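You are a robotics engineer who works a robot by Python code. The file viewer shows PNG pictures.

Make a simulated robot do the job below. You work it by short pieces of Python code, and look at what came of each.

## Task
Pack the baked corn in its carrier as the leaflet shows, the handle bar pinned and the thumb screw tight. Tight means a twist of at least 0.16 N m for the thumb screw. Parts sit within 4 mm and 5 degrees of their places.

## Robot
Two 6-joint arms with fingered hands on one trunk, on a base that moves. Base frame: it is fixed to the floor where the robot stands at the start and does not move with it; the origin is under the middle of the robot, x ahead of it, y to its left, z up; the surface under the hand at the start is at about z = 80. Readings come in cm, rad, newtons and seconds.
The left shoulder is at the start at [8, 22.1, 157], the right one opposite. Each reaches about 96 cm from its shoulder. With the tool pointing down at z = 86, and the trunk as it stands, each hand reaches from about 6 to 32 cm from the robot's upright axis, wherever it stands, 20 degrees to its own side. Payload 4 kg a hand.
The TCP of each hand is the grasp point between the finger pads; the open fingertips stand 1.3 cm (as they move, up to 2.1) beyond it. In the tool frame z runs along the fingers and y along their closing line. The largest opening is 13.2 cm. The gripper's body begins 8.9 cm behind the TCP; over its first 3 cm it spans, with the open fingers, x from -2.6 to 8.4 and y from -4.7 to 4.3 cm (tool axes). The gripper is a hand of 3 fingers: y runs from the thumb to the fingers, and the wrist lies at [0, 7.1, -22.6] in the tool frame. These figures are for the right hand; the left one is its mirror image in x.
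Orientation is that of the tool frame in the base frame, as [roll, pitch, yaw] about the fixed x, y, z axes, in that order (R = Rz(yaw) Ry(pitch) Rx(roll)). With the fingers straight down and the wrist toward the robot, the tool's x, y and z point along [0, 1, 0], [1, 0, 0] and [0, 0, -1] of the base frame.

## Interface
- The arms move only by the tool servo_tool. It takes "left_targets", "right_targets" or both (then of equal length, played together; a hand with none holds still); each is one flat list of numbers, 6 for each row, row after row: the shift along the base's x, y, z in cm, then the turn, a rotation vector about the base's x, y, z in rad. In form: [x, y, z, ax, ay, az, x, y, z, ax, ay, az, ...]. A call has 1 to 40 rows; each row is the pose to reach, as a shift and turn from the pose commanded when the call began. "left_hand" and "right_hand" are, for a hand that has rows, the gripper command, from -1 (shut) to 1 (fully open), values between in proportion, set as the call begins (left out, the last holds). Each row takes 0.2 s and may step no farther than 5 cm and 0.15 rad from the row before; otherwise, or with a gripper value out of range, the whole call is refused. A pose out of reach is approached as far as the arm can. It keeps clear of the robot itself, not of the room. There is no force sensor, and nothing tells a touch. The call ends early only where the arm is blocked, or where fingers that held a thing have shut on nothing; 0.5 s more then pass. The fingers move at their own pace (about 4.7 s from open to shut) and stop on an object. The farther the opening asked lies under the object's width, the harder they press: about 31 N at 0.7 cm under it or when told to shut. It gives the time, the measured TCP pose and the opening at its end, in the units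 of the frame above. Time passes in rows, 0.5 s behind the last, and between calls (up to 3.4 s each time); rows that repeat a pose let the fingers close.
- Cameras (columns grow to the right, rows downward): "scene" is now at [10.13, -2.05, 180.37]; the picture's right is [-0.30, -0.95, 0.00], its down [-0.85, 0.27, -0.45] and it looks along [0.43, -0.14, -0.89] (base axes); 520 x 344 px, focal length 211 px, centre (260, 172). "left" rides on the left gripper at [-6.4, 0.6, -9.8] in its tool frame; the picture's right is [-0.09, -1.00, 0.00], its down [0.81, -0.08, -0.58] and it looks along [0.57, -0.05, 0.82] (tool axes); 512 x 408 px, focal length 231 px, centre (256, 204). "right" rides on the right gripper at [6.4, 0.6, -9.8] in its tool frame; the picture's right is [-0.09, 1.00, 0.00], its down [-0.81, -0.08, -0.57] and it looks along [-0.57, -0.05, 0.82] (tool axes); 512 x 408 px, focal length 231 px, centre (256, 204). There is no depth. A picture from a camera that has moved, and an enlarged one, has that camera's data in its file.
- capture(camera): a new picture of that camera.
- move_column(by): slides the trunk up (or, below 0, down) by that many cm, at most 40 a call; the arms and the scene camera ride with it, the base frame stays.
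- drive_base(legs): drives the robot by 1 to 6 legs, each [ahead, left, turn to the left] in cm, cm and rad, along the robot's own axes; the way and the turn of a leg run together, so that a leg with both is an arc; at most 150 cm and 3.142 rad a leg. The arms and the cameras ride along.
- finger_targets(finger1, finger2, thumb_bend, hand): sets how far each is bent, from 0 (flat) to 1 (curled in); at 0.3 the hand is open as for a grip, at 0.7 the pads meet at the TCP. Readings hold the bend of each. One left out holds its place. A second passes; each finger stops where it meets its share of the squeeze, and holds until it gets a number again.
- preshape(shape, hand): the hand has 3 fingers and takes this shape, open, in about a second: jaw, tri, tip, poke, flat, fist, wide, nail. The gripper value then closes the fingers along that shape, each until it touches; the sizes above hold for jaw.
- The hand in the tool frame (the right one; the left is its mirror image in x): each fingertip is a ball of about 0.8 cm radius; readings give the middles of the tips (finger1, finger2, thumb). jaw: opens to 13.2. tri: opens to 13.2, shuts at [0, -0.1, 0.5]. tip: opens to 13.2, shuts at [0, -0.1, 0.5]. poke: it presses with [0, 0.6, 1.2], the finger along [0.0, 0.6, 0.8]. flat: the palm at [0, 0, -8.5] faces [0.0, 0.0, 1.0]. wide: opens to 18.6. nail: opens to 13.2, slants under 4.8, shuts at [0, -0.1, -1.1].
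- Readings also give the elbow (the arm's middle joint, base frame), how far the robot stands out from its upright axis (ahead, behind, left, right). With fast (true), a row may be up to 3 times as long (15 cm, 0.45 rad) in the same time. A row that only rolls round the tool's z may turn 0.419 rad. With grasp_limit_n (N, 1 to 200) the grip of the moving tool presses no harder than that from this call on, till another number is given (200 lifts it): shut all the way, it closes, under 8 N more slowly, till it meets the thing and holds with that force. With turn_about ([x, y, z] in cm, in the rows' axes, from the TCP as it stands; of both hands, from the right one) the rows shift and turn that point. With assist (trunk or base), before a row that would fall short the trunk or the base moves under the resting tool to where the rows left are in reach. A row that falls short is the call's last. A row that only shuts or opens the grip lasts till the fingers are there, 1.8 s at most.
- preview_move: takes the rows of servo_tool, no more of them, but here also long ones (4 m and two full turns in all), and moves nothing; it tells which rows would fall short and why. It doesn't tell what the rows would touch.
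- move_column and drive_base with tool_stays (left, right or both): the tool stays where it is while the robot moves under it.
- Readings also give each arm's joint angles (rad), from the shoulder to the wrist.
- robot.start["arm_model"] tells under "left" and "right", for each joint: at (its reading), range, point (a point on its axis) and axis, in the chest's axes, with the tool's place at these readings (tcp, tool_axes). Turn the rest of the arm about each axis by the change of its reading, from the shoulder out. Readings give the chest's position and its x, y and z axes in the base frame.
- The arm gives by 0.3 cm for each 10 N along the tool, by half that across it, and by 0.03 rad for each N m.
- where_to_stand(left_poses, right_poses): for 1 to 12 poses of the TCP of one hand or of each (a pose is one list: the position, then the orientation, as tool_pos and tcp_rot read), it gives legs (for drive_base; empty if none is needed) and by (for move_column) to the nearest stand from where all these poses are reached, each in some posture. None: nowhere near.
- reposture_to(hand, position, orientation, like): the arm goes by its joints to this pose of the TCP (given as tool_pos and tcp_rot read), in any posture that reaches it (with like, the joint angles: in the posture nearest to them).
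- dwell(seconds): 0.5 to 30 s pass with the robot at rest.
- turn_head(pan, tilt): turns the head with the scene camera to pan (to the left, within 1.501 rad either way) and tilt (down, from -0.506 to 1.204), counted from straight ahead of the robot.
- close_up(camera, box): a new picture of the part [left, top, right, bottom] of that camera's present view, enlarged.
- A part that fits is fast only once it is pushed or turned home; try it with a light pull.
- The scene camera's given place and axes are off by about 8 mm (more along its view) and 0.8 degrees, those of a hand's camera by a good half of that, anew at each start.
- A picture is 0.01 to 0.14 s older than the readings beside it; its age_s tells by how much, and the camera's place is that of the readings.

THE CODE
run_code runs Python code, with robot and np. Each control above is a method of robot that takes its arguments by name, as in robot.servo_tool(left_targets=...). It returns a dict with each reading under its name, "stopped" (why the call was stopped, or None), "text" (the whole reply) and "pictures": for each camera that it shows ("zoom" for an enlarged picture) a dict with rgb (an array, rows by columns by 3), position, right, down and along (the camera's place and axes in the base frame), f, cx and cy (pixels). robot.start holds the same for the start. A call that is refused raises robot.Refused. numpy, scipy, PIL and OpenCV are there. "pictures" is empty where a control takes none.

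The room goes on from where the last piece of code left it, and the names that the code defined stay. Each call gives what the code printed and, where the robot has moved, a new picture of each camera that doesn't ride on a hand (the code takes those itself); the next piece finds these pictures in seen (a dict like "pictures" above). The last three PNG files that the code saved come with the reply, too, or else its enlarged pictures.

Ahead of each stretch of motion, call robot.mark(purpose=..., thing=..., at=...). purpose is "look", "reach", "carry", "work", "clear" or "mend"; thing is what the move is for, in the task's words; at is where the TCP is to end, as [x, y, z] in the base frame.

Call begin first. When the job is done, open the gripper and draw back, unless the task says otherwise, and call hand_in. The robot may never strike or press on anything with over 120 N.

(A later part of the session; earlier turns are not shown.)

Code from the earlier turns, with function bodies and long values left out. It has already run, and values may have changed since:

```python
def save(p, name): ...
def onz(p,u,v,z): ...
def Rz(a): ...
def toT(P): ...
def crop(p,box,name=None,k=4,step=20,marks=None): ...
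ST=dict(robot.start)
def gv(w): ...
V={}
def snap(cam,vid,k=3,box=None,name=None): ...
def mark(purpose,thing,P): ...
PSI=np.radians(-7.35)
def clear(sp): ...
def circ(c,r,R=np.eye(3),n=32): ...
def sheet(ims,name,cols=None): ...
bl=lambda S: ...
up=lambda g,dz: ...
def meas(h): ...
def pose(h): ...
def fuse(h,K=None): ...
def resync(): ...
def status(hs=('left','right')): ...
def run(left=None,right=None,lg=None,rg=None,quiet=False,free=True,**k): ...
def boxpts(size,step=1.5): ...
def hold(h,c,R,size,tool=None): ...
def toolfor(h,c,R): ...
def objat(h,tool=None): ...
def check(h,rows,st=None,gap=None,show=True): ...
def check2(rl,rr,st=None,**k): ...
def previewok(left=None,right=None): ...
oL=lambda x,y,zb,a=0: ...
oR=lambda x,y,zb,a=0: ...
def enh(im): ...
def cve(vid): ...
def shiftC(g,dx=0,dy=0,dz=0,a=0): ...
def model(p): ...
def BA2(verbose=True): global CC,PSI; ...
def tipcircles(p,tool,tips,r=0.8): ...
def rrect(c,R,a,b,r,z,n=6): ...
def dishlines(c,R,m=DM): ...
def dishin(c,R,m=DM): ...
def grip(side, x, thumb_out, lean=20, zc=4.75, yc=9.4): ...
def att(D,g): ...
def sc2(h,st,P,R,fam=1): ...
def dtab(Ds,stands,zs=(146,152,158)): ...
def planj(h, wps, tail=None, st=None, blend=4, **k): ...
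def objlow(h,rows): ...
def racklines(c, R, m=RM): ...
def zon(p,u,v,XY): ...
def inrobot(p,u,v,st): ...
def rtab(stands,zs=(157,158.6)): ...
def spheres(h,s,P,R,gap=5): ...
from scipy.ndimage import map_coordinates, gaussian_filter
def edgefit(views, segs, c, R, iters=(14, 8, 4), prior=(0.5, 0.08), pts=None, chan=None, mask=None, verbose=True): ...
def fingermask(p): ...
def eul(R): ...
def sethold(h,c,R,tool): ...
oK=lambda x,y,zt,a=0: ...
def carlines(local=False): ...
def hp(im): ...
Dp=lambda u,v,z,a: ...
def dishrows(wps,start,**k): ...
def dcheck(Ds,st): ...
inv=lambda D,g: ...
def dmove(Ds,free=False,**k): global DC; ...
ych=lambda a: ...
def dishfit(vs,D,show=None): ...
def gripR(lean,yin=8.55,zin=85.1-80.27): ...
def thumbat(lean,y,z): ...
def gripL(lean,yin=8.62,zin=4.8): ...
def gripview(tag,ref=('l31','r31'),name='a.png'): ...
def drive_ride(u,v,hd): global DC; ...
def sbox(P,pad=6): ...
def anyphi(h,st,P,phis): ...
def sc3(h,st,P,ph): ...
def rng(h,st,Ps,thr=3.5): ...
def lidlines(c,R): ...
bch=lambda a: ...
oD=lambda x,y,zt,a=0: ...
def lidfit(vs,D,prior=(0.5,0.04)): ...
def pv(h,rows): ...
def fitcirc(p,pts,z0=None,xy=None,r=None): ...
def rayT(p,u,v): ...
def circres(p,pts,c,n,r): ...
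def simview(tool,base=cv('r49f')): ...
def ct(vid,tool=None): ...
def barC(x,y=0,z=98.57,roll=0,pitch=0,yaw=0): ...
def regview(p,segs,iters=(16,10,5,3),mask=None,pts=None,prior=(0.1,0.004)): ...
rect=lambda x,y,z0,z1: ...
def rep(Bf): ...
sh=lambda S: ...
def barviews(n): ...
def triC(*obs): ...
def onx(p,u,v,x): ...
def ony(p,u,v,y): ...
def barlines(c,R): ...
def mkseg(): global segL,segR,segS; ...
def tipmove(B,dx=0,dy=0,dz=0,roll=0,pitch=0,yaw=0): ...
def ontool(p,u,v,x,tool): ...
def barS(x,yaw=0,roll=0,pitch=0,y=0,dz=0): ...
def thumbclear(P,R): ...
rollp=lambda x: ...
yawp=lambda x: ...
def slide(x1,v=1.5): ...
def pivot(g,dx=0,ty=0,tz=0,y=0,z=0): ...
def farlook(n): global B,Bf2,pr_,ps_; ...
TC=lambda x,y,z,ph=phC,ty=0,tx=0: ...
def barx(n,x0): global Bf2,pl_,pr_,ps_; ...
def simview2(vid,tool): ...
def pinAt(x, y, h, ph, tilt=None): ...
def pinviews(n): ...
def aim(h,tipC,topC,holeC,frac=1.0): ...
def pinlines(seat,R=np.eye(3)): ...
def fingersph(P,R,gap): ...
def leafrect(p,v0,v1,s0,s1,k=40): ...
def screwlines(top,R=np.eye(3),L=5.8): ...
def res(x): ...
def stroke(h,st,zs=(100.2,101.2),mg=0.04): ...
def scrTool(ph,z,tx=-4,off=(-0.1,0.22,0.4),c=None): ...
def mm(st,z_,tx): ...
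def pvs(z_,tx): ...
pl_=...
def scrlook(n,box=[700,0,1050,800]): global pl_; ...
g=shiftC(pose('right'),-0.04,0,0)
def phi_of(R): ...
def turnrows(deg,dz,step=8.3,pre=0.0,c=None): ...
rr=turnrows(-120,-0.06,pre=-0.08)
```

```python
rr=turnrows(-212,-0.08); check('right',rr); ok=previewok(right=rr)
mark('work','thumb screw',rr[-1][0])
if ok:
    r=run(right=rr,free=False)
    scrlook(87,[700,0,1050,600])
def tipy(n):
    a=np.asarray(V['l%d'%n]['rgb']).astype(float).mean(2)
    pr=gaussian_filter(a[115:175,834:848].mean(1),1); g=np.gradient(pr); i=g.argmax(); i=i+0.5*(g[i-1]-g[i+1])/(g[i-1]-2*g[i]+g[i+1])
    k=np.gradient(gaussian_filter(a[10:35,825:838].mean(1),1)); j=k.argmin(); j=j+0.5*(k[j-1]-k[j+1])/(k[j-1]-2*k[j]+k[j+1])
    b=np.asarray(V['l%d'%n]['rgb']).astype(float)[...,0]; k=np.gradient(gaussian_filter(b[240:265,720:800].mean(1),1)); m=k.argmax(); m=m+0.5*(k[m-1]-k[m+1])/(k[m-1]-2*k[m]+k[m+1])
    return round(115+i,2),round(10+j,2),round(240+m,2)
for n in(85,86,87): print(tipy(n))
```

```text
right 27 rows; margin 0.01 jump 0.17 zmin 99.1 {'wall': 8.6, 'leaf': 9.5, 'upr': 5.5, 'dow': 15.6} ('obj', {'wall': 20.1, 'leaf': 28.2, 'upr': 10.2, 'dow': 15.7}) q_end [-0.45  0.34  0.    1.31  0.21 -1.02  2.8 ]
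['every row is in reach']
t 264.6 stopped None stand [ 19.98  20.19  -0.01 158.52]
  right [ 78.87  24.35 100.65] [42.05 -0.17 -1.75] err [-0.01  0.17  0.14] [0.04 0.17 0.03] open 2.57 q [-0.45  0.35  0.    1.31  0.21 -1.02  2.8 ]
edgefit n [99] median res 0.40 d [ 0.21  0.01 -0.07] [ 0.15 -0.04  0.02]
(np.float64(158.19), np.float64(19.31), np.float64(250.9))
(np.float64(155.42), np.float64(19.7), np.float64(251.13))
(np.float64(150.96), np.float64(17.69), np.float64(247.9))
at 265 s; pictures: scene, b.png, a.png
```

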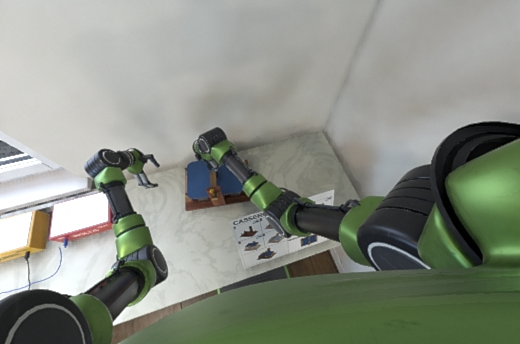

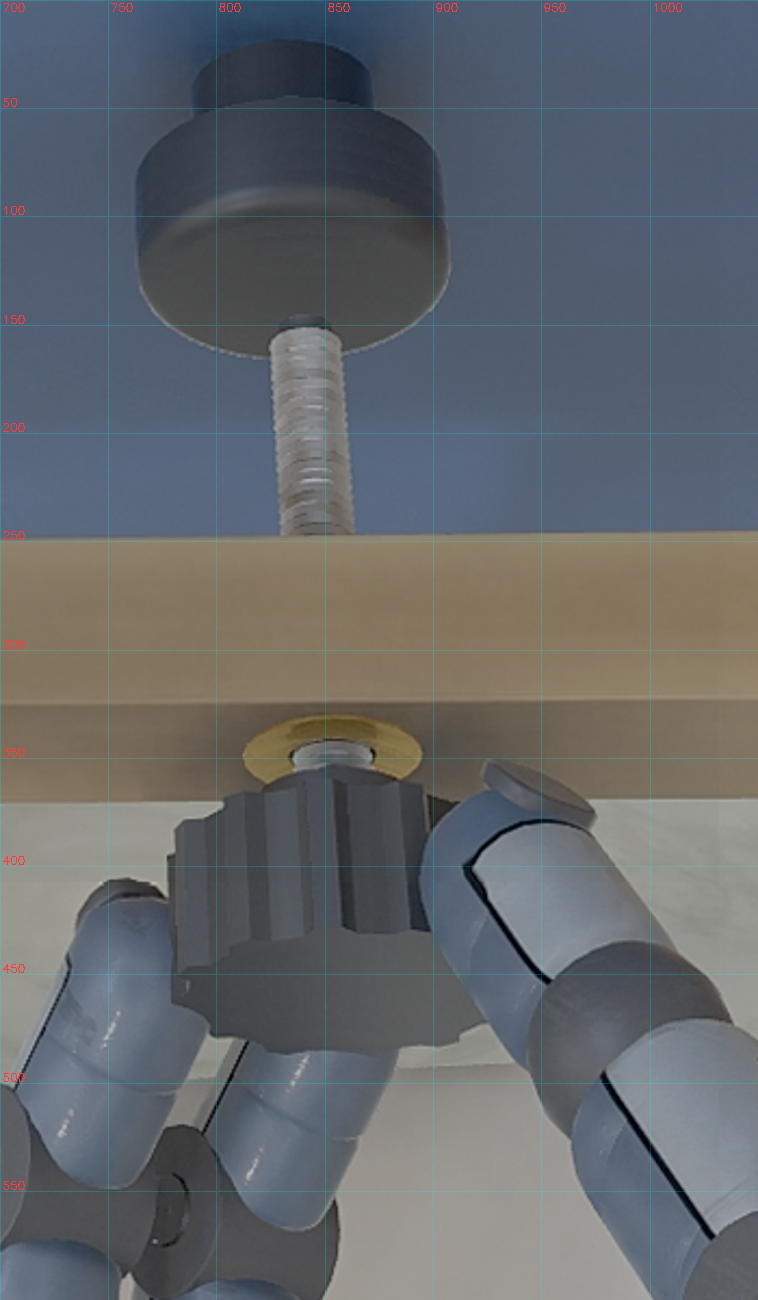

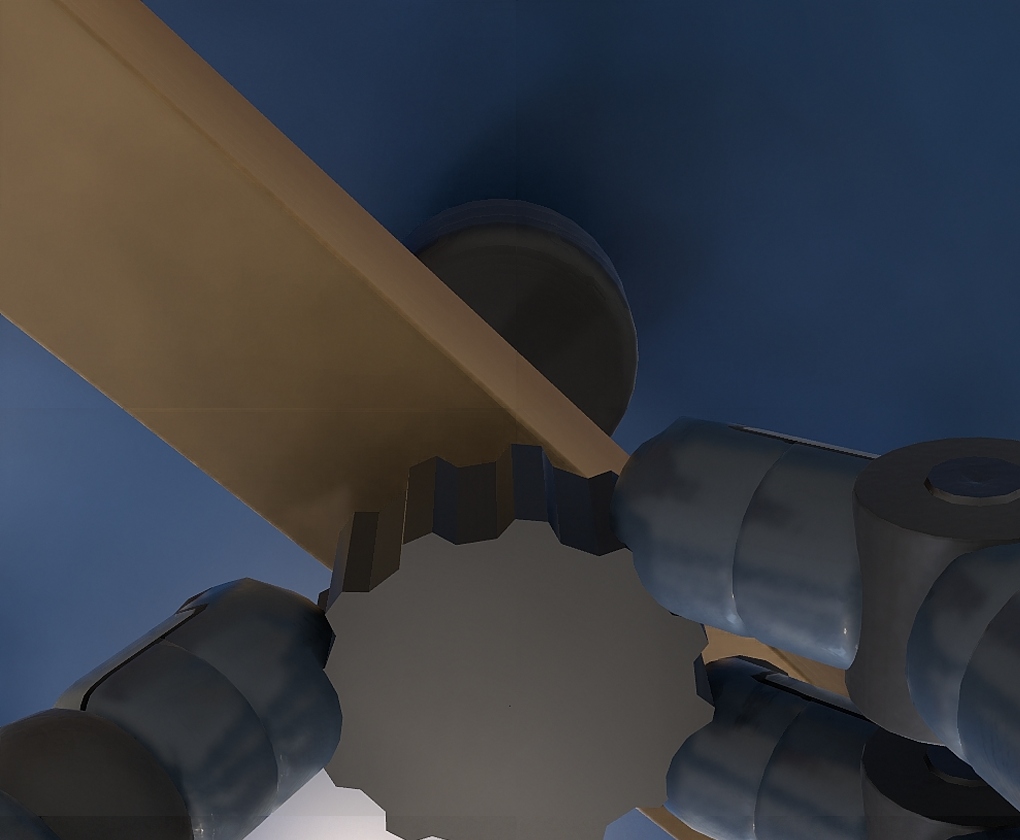

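```python
def windback(deg=332,dz=0.0):
    rr=[pose('right')]+turnrows(deg,dz,step=14)
    mark('work','thumb screw',rr[-1][0])
    return run(right=rr,rg=gv(4.4),free=False,fast=True)
r=windback(dz=0.13)
scrlook(88,[700,0,1050,600]); print(tipy(88))
```

```text
t 271.3 stopped None stand [ 20.28  20.17  -0.   158.59]
  right [ 78.81  24.08 100.66] [13.97  0.06 -1.81] err [-0.04  0.04  0.02] [-0.12  0.14 -0.05] open 4.42 q [-0.51  0.34  0.    1.32 -0.19 -1.01 -2.83]
edgefit n [98] median res 0.41 d [ 0.19 -0.02 -0.06] [ 0.1  -0.03  0.02]
(np.float64(150.93), np.float64(19.15), np.float64(249.22))
at 271 s; pictures: scene, b.png, a.png
```

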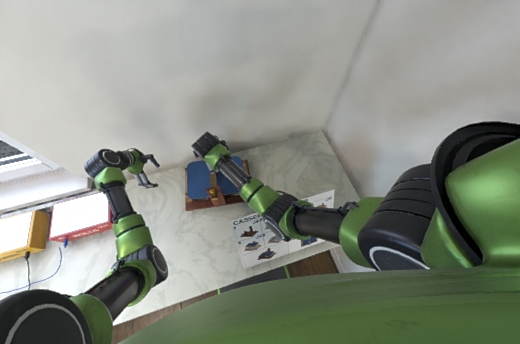

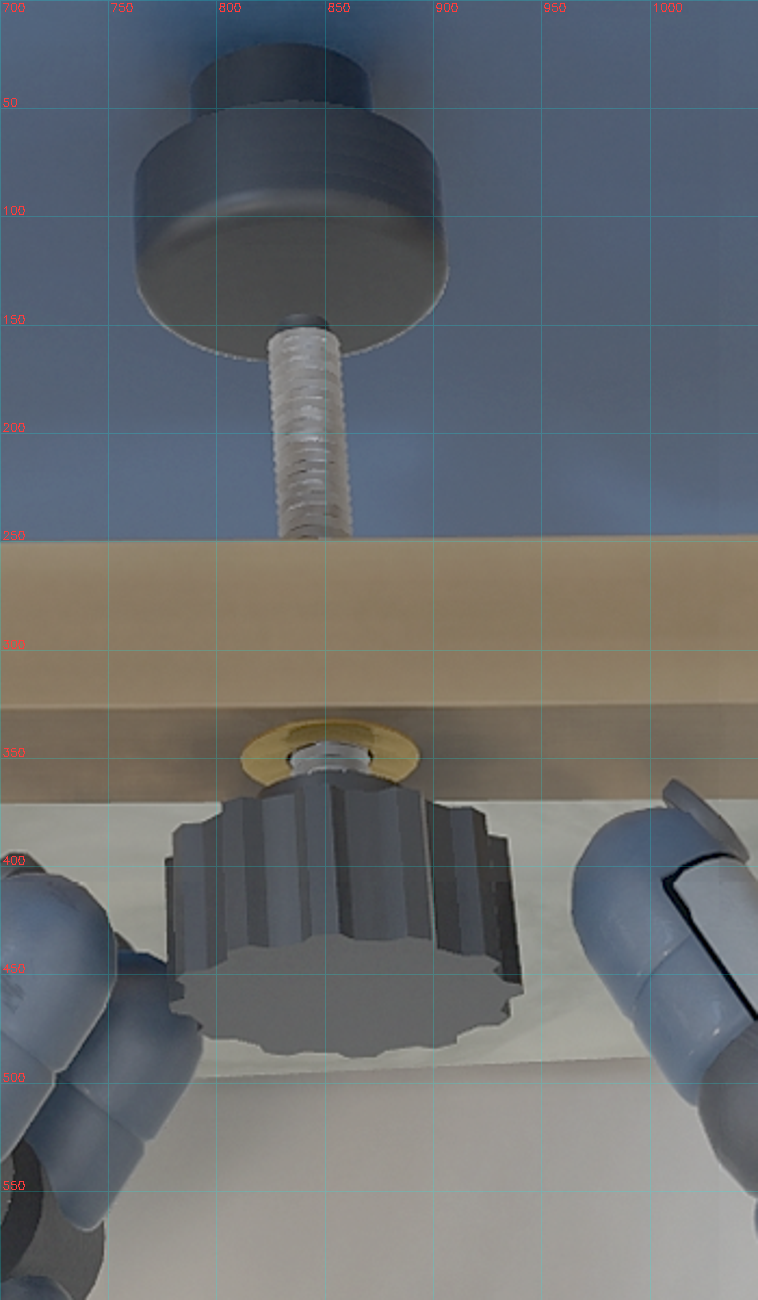

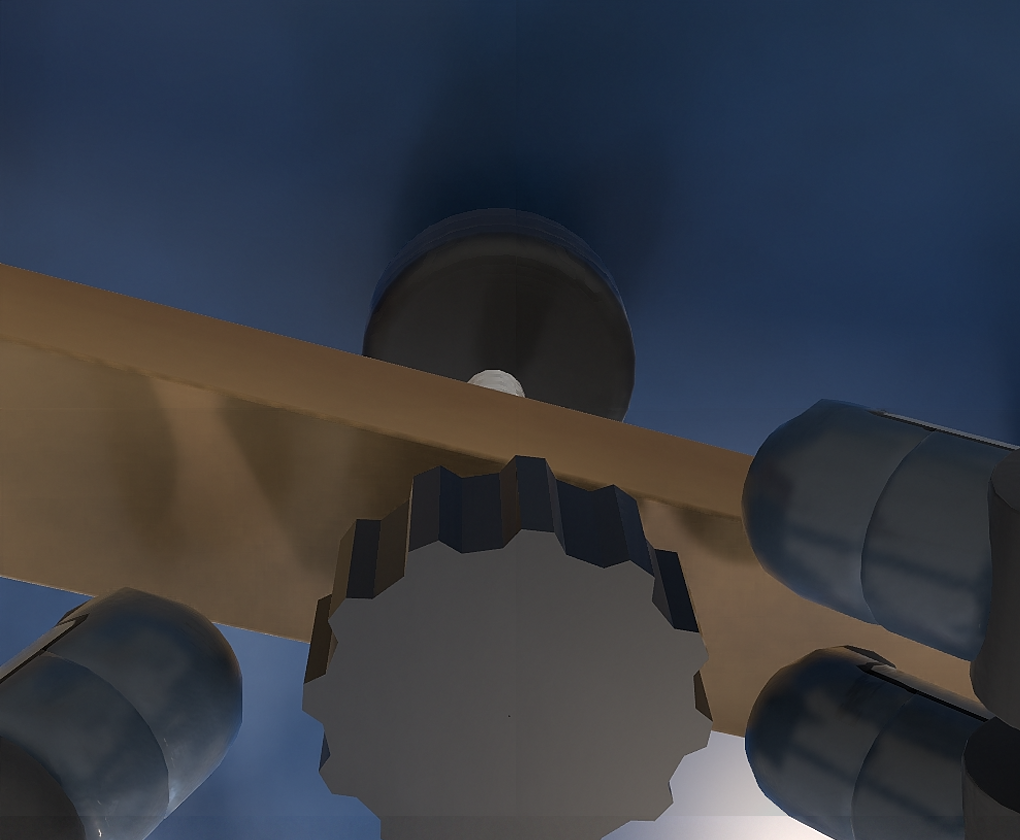

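```python
def stroke_(deg=332,N=10):
    rr=turnrows(-deg,-0.125*deg/360,step=8.55,pre=-0.03)
    mark('work','thumb screw',rr[-1][0])
    r=run(right=[pose('right')],rg=-1,grasp_limit_n=N,free=False,quiet=True)
    snap('right','rg',k=6,box=[170,80,340,220])
    return run(right=rr,free=False)
r=stroke_()
scrlook(89,[700,0,1050,600]); print(tipy(89))
save(V['rg'],'c.png')
```

```text
t 281.4 stopped None stand [ 20.3   20.14  -0.01 158.59]
  right [ 78.94  24.17 100.48] [42.05 -0.17 -1.92] err [ 0.06 -0.01 -0.01] [-0.08  0.3   0.03] open 2.76 q [-0.45  0.34  0.    1.31  0.21 -1.01  2.8 ]
edgefit n [100] median res 0.42 d [ 0.19 -0.01 -0.06] [ 0.14 -0.05  0.03]
(np.float64(145.86), np.float64(18.76), np.float64(248.28))
at 281 s; pictures: scene, b.png, a.png, c.png
```

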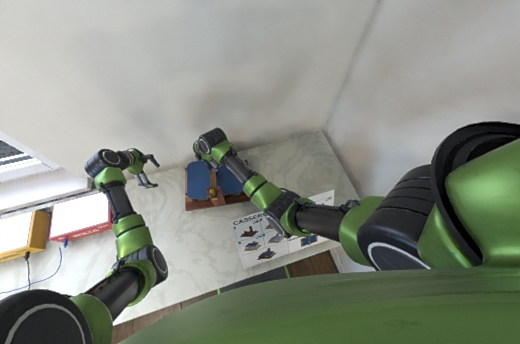

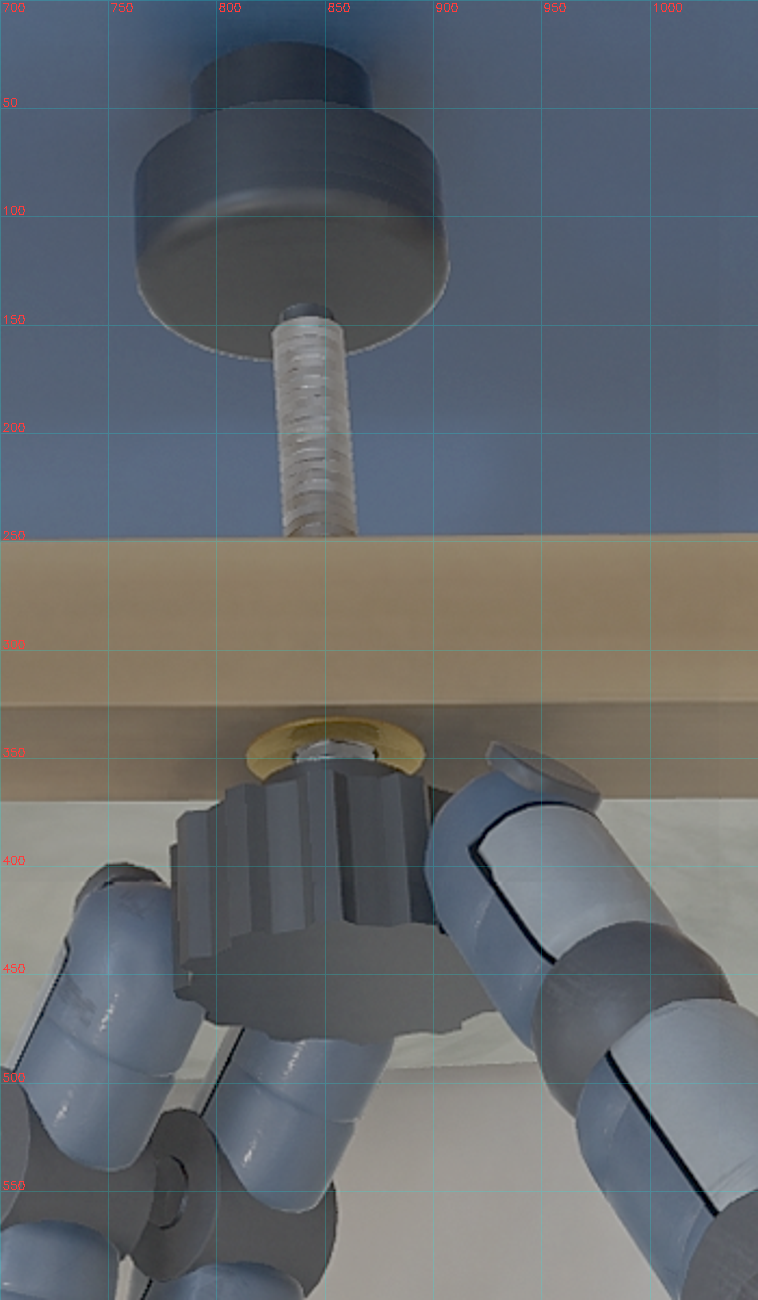

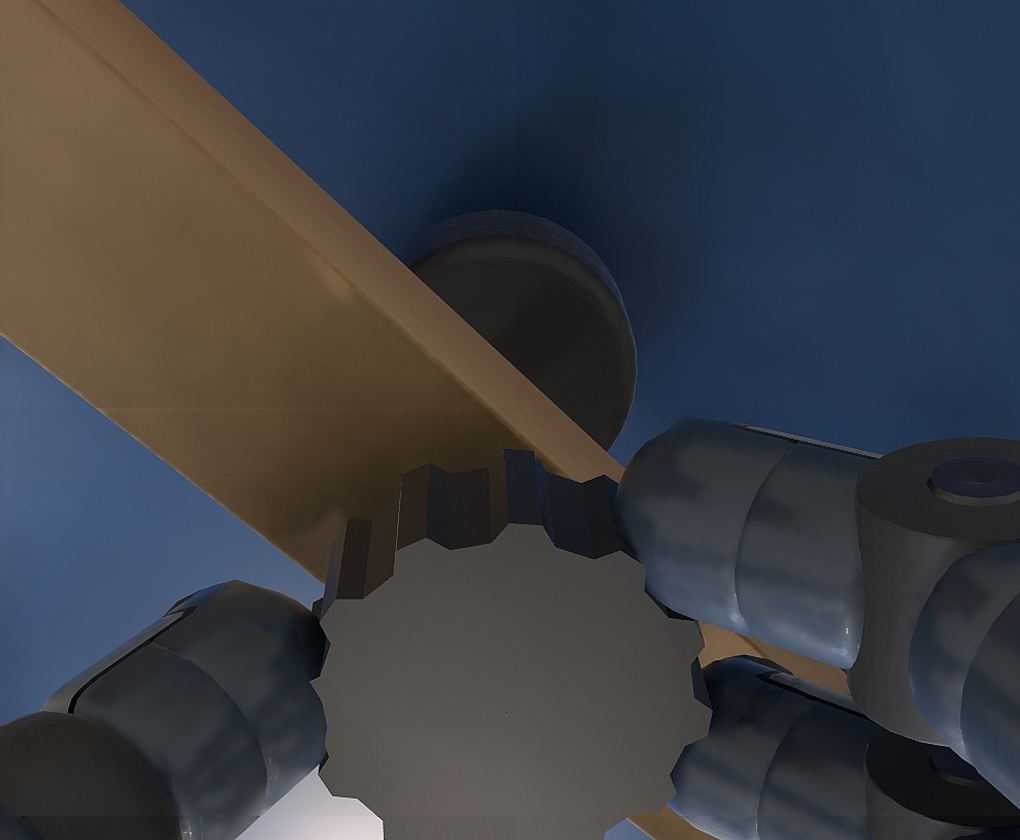

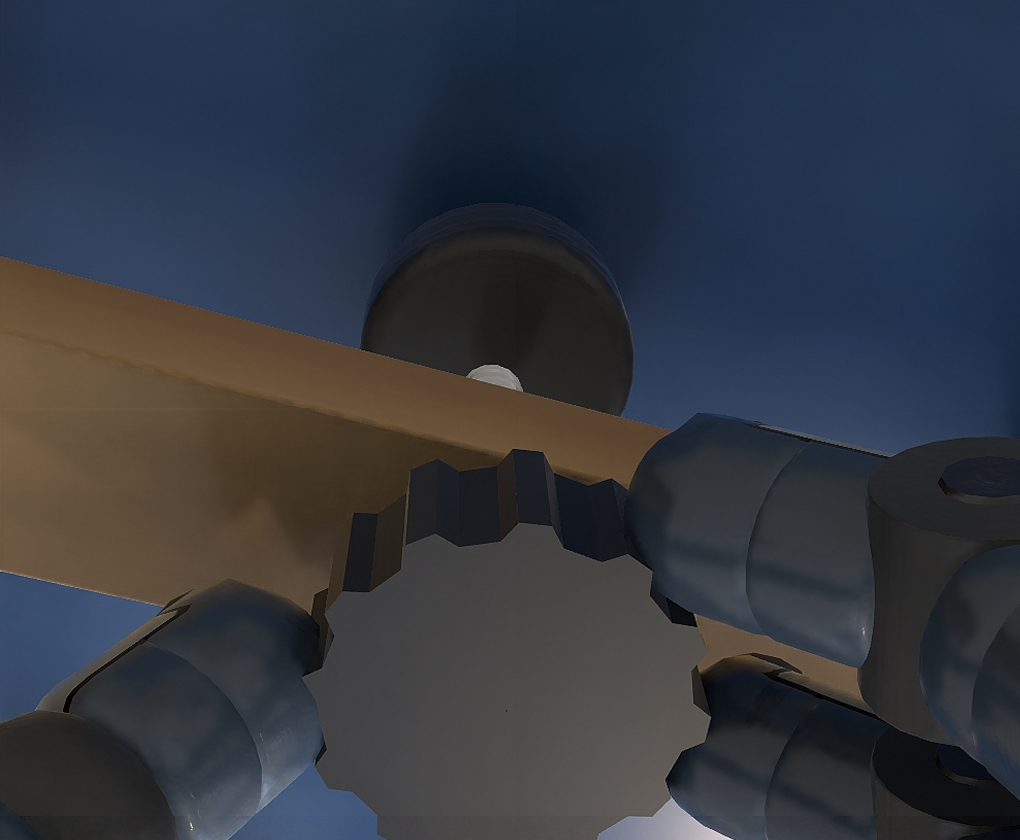

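```python
r=windback(dz=0.07)
r=stroke_()
scrlook(90,[700,0,1050,600]); print(tipy(90))
sheet([crop(V['rg'],[280,400,760,840],k=1.2,step=0),crop(V['r90'],[280,400,760,840],k=1.2,step=0)],'a.png',2)
```

```text
t 288.3 stopped None stand [ 20.28  20.17  -0.01 158.59]
  right [ 78.73  24.13 100.67] [13.97 -0.17 -1.75] err [-0.12  0.1   0.11] [ 0.12  0.14 -0.05] open 4.45 q [-0.51  0.34  0.    1.32 -0.19 -1.01 -2.83]
t 298.9 stopped None stand [ 20.26  20.13  -0.01 158.59]
  right [ 78.87  24.3  100.35] [42.22  0.   -1.92] err [-0.01  0.13 -0.07] [-0.2   0.19  0.2 ] open 2.51 q [-0.45  0.34  0.    1.3   0.21 -1.01  2.8 ]
edgefit n [100] median res 0.42 d [ 0.2   0.   -0.06] [ 0.09 -0.05  0.08]
(np.float64(141.07), np.float64(18.62), np.float64(247.83))
at 299 s; pictures: scene, b.png, a.png
```

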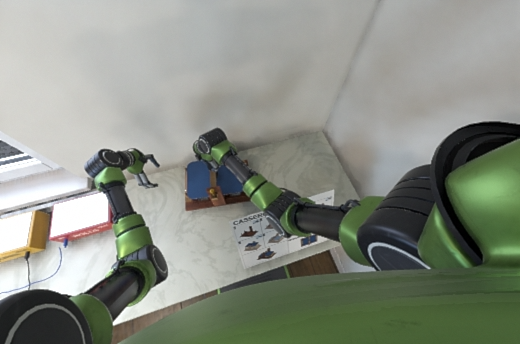

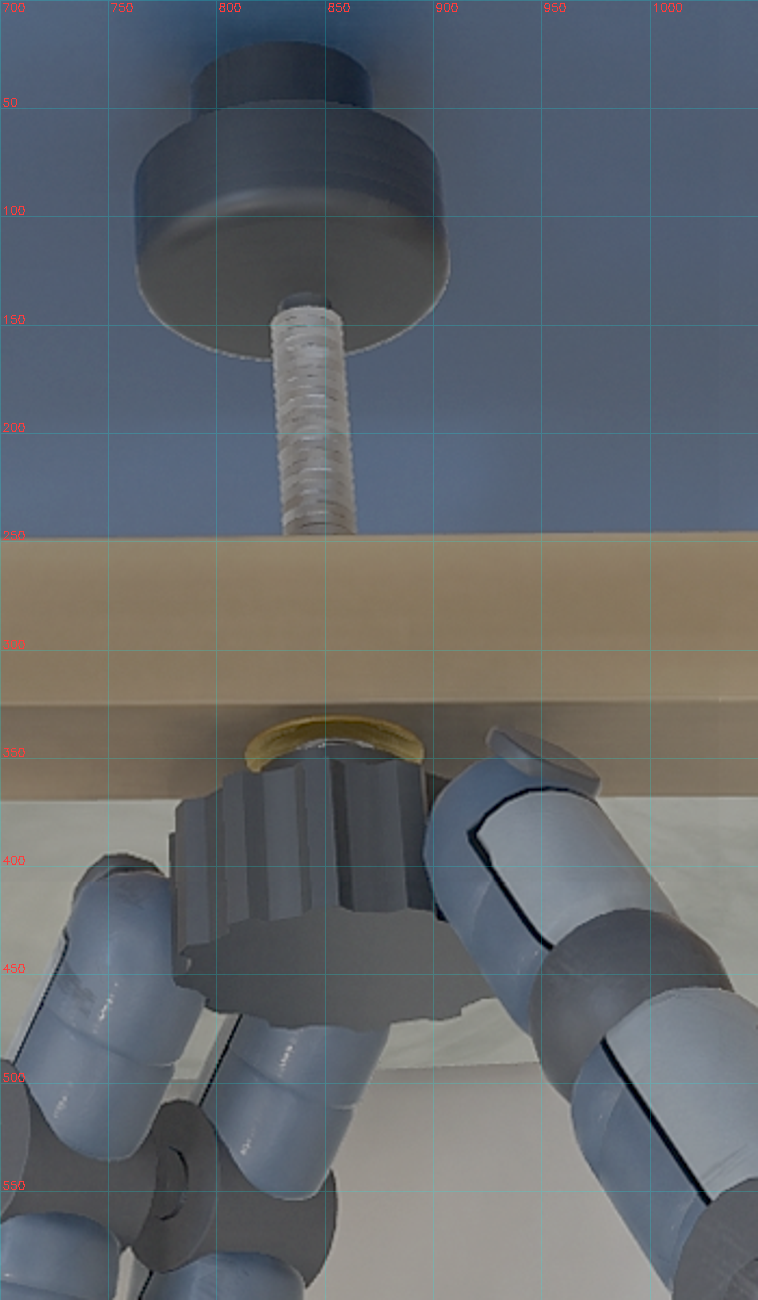

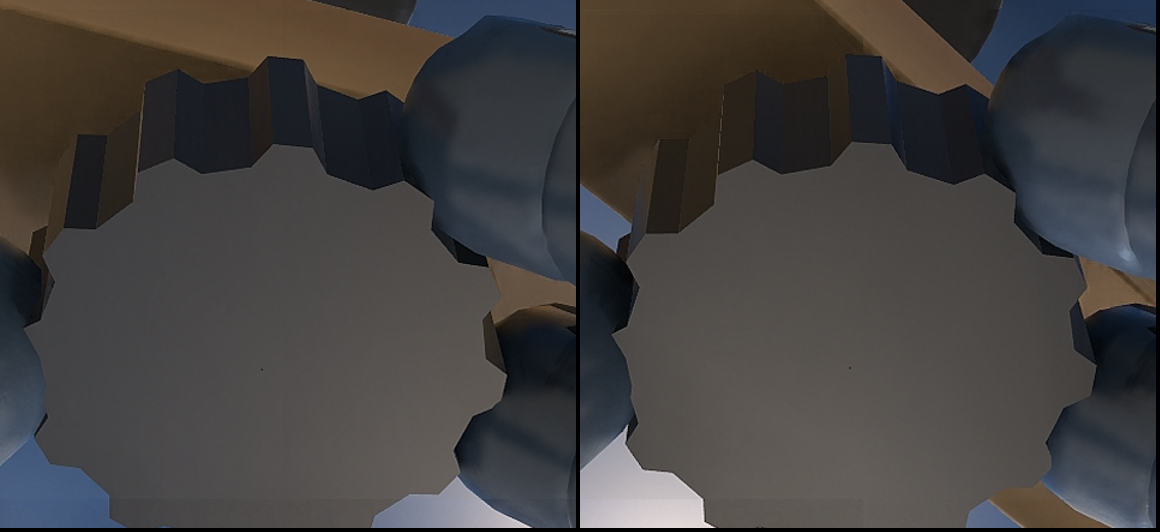

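```python
r=windback(dz=0.05)
r=stroke_()
scrlook(91,[700,0,1050,600]); print(tipy(91))
sheet([crop(V['rg'],[280,400,760,840],k=1.2,step=0),crop(V['r91'],[280,400,760,840],k=1.2,step=0)],'a.png',2)
q=dict(pl_); q['rgb']=np.clip(255*(q['rgb']/255.)**0.5,0,255); crop(q,[800,310,910,380],'c.png',k=8,step=10);
```

```text
t 305.6 stopped None stand [ 20.27  20.17  -0.   158.59]
  right [ 78.89  24.13 100.55] [14.26 -0.29 -1.75] err [0.04 0.09 0.08] [0.23 0.16 0.24] open 4.47 q [-0.5   0.34  0.    1.31 -0.18 -1.   -2.84]
t 315.5 stopped None stand [ 20.3   20.13  -0.01 158.59]
  right [ 78.84  24.07 100.23] [42.05 -0.23 -1.98] err [-0.04 -0.11 -0.09] [-0.07  0.38  0.03] open 2.61 q [-0.45  0.34  0.    1.3   0.21 -1.01  2.8 ]
edgefit n [98] median res 0.41 d [ 0.18  0.01 -0.05] [ 0.14 -0.05 -0.04]
(np.float64(137.05), np.float64(18.77), np.float64(247.94))
at 316 s; pictures: scene, b.png, a.png, c.png
```

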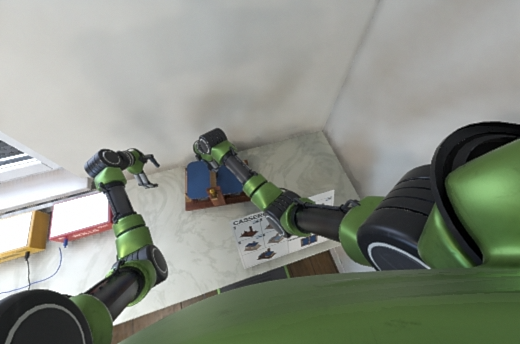

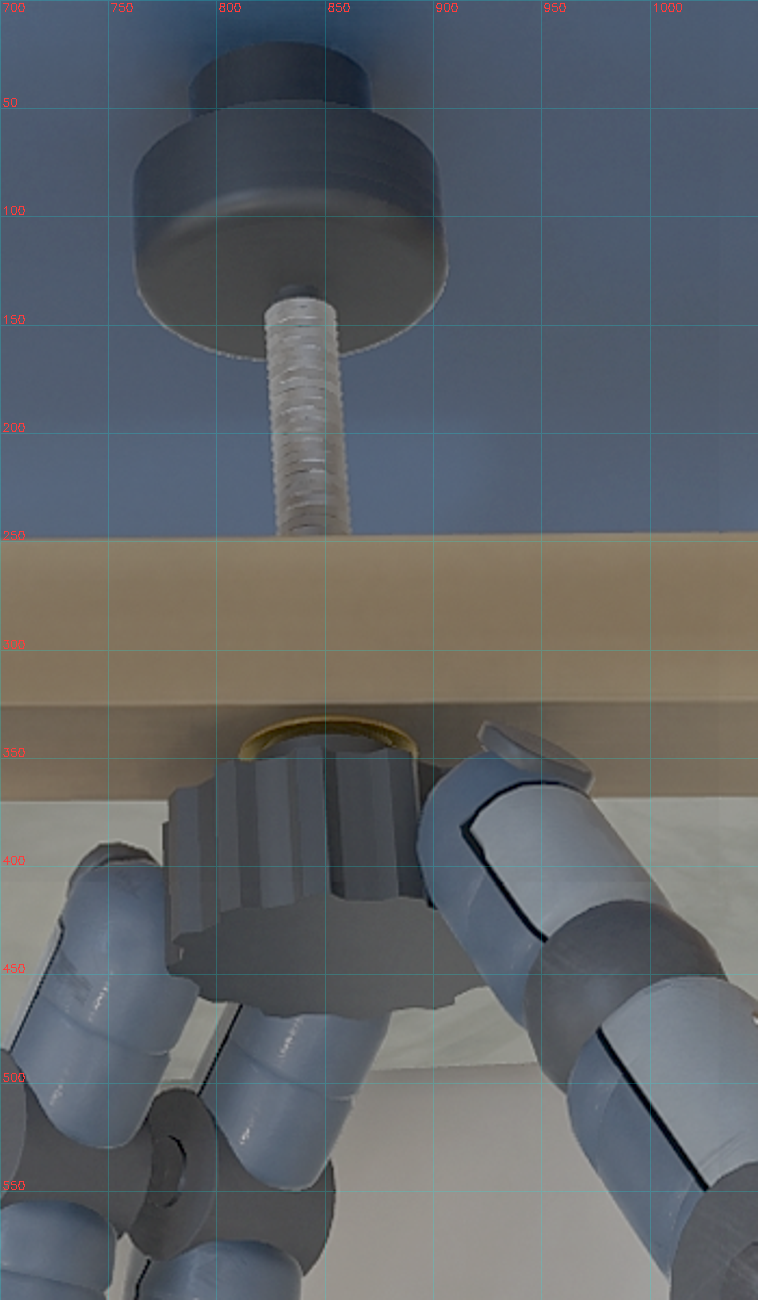

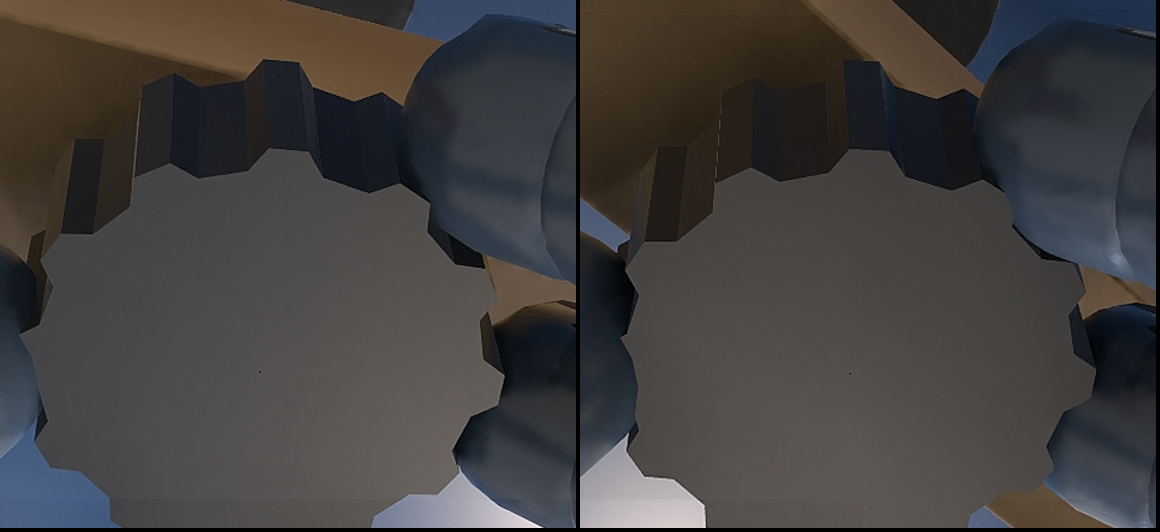

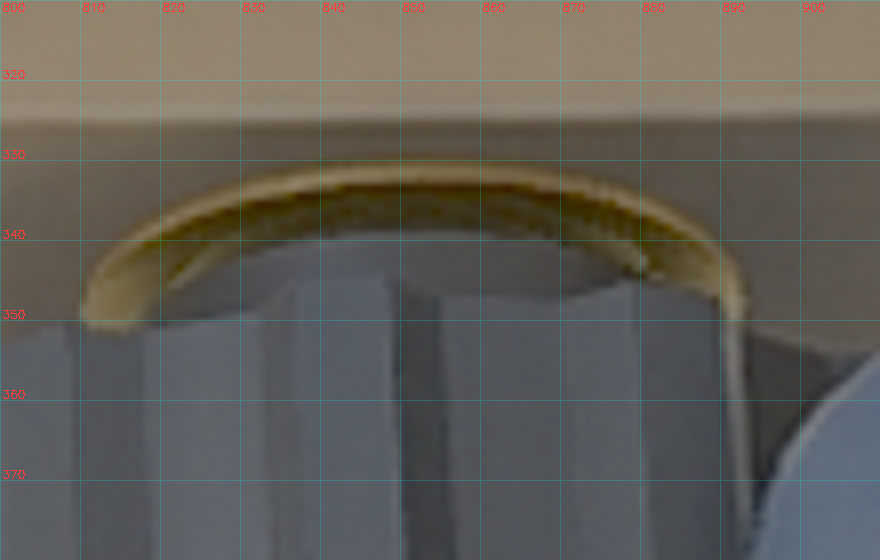

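```python
r=windback(dz=0.04)
r=stroke_(165)
scrlook(92,[700,0,1050,600]); print(tipy(92))
sheet([crop(V['rg'],[280,400,760,840],k=1.2,step=0),crop(V['r92'],[280,400,760,840],k=1.2,step=0)],'a.png',2)
q=dict(pl_); q['rgb']=np.clip(255*(q['rgb']/255.)**0.5,0,255); crop(q,[800,310,910,380],'c.png',k=8,step=10);
```

```text
t 322.3 stopped None stand [ 20.28  20.17  -0.   158.59]
  right [ 78.76  24.09 100.33] [14.2   0.   -1.75] err [-0.09  0.06 -0.03] [-0.05  0.09  0.18] open 4.32 q [-0.51  0.34  0.    1.31 -0.19 -1.   -2.83]
t 328.8 stopped None stand [ 20.11  20.25   0.   158.5 ]
  right [ 78.22  24.58 100.2 ] [209.29  -0.23  -1.7 ] err [-0.09  0.36 -0.07] [-0.15 -0.14  0.27] open 2.39 q [-0.49  0.92  0.    0.29 -0.02 -1.87 -0.02]
edgefit n [98] median res 0.41 d [ 0.21 -0.07 -0.07] [ 0.18 -0.01  0.03]
(np.float64(141.1), np.float64(19.74), np.float64(252.27))
at 329 s; pictures: scene, b.png, a.png, c.png
```

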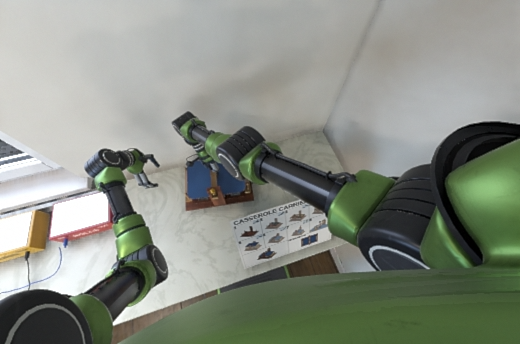

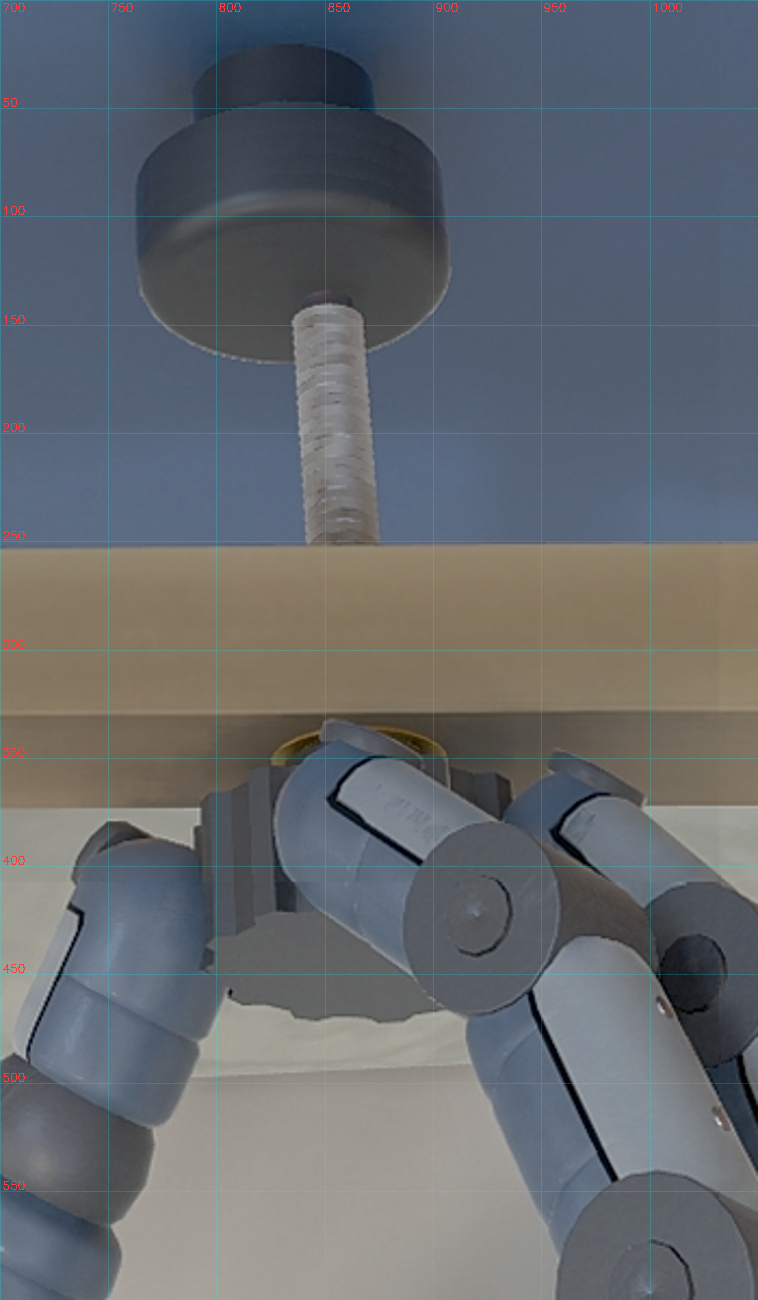

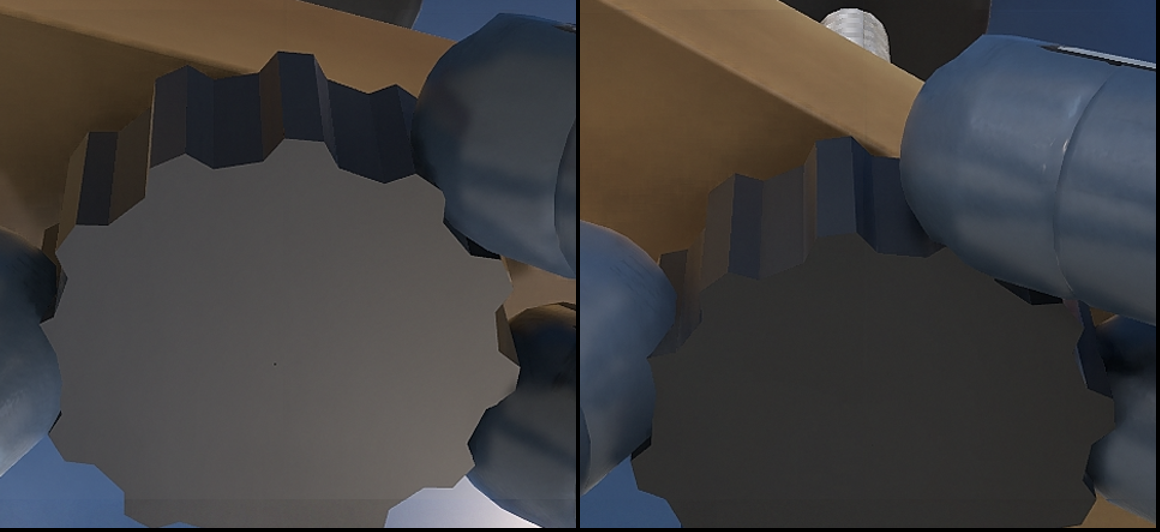

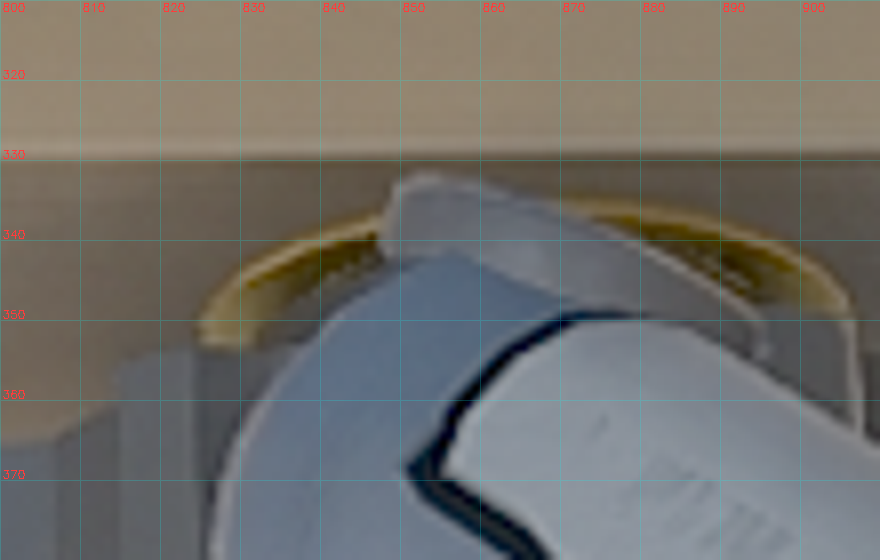

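```python
print({k:np.round(v,2) for k,v in ST.items() if 'right' in k and ('tip' in k or 'bend' in k)})
r=windback(deg=145,dz=0.05)
scrlook(93,[700,0,1050,600]); print(tipy(93))
q=dict(pl_); q['rgb']=np.clip(255*(q['rgb']/255.)**0.5,0,255); crop(q,[810,310,920,380],'c.png',k=8,step=10);
```

```text
{'right_bend': array([0.67, 0.6 , 0.63]), 'right_fingertips': array([[ 1.22,  1.38,  0.29],
       [-1.23,  2.43,  0.67],
       [ 0.08, -1.97,  0.31]])}
t 332.8 stopped None stand [ 20.13  20.18  -0.   158.54]
  right [ 78.85  24.11 100.19] [354.03  -0.23  -1.75] err [ 0.06  0.16 -0.13] [0.21 0.08 0.01] open 4.49 q [-0.55  0.36  0.    1.26 -0.43 -1.1  -2.4 ]
edgefit n [98] median res 0.43 d [ 0.2  -0.02 -0.06] [ 0.12 -0.01  0.04]
(np.float64(140.6), np.float64(18.86), np.float64(251.97))
at 333 s; pictures: scene, b.png, a.png, c.png
```

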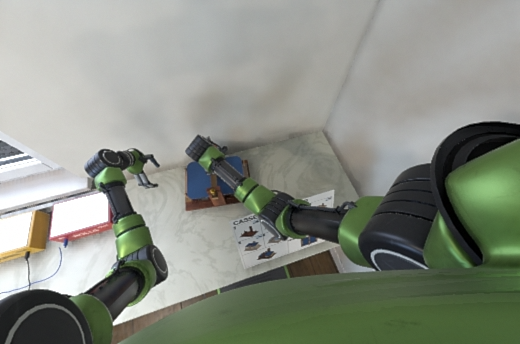

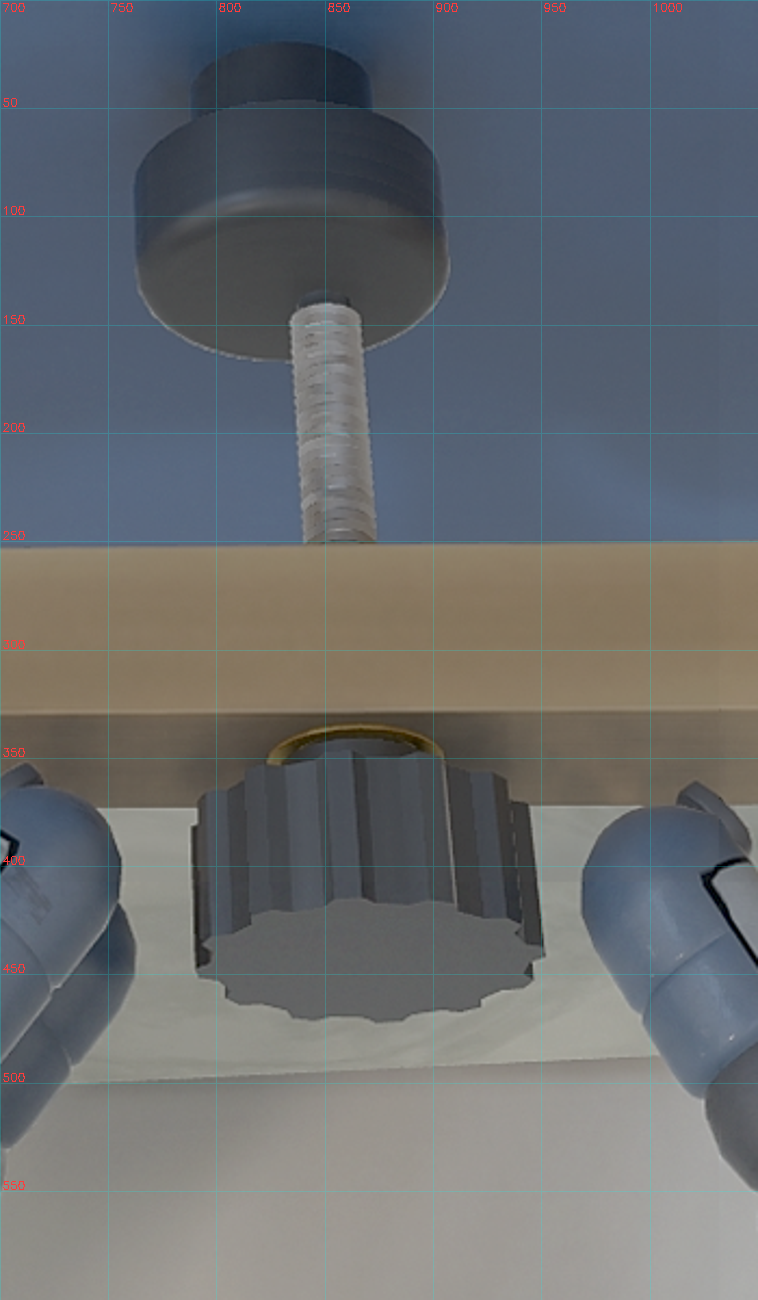

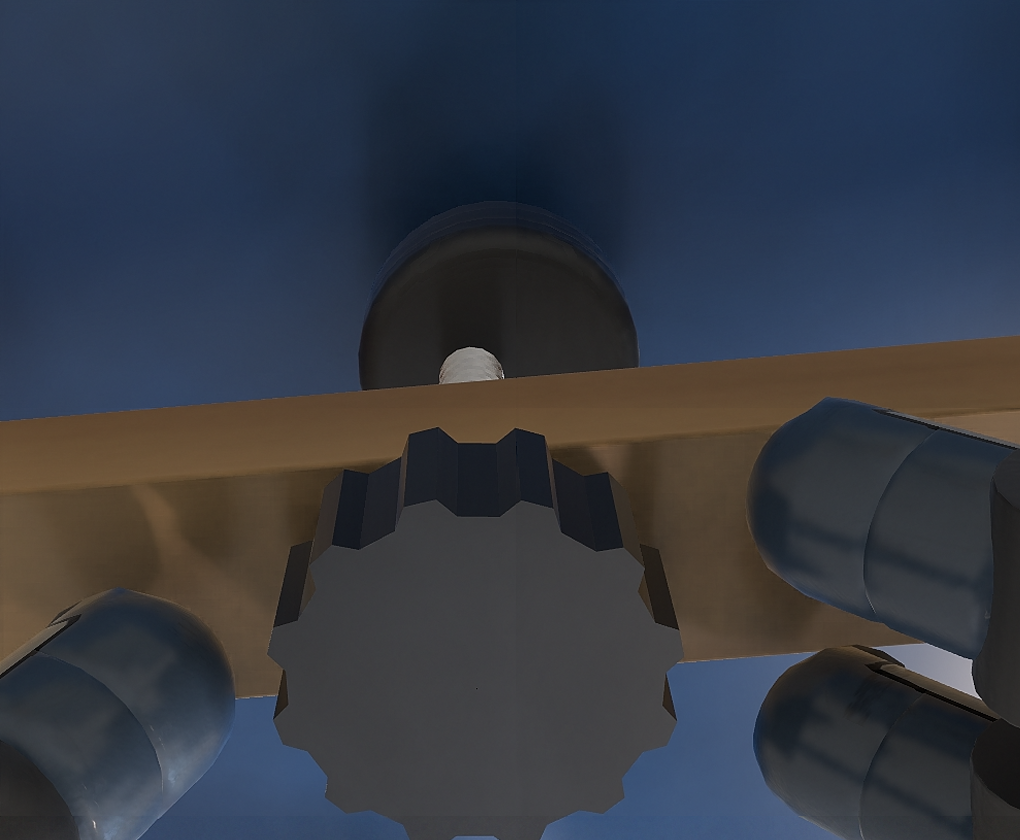

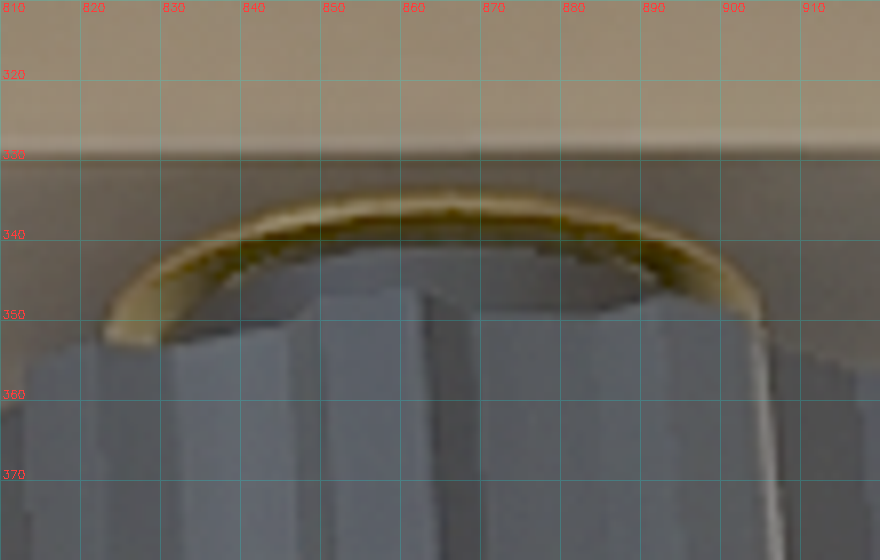

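```python
p=ct('r93'); zt=100.52
d=toT(onz(p,477,689,zt))-toT(onz(p,508,704,zt)); print(d,d@Rz(PSI))
G0=pose('right'); g=(G0[0]+d,G0[1])
mark('work','thumb screw',G0[0])
r=run(right=[g],free=False,quiet=True)
r=run(right=[g],rg=-1,grasp_limit_n=20,free=False)
def tlook(n):
    scrlook(n,[700,0,1050,600]); snap('right','R%d'%n,k=3); print(tipy(n),{k:np.round(v,2).tolist() for k,v in ST.items() if k=='right_fingertips'})
tlook(94)
```

```text
[ 0.218 -0.201  0.   ] [ 0.242 -0.171  0.   ]
t 335.2 stopped None stand [ 20.15  20.16  -0.01 158.54]
  right [ 78.92  23.93 100.18] [353.92  -0.29  -1.75] err [-0.09  0.17 -0.14] [ 0.27  0.08 -0.1 ] open 2.66 q [-0.54  0.36  0.    1.26 -0.43 -1.1  -2.4 ]
edgefit n [98] median res 0.40 d [ 0.18 -0.02 -0.06] [ 0.15 -0.03  0.04]
(np.float64(140.84), np.float64(19.17), np.float64(252.12)) {'right_fingertips': [[1.16, 1.76, 0.48], [-1.17, 2.09, 0.52], [0.0, -2.1, 0.32]]}
at 335 s; pictures: scene, b.png, a.png
```

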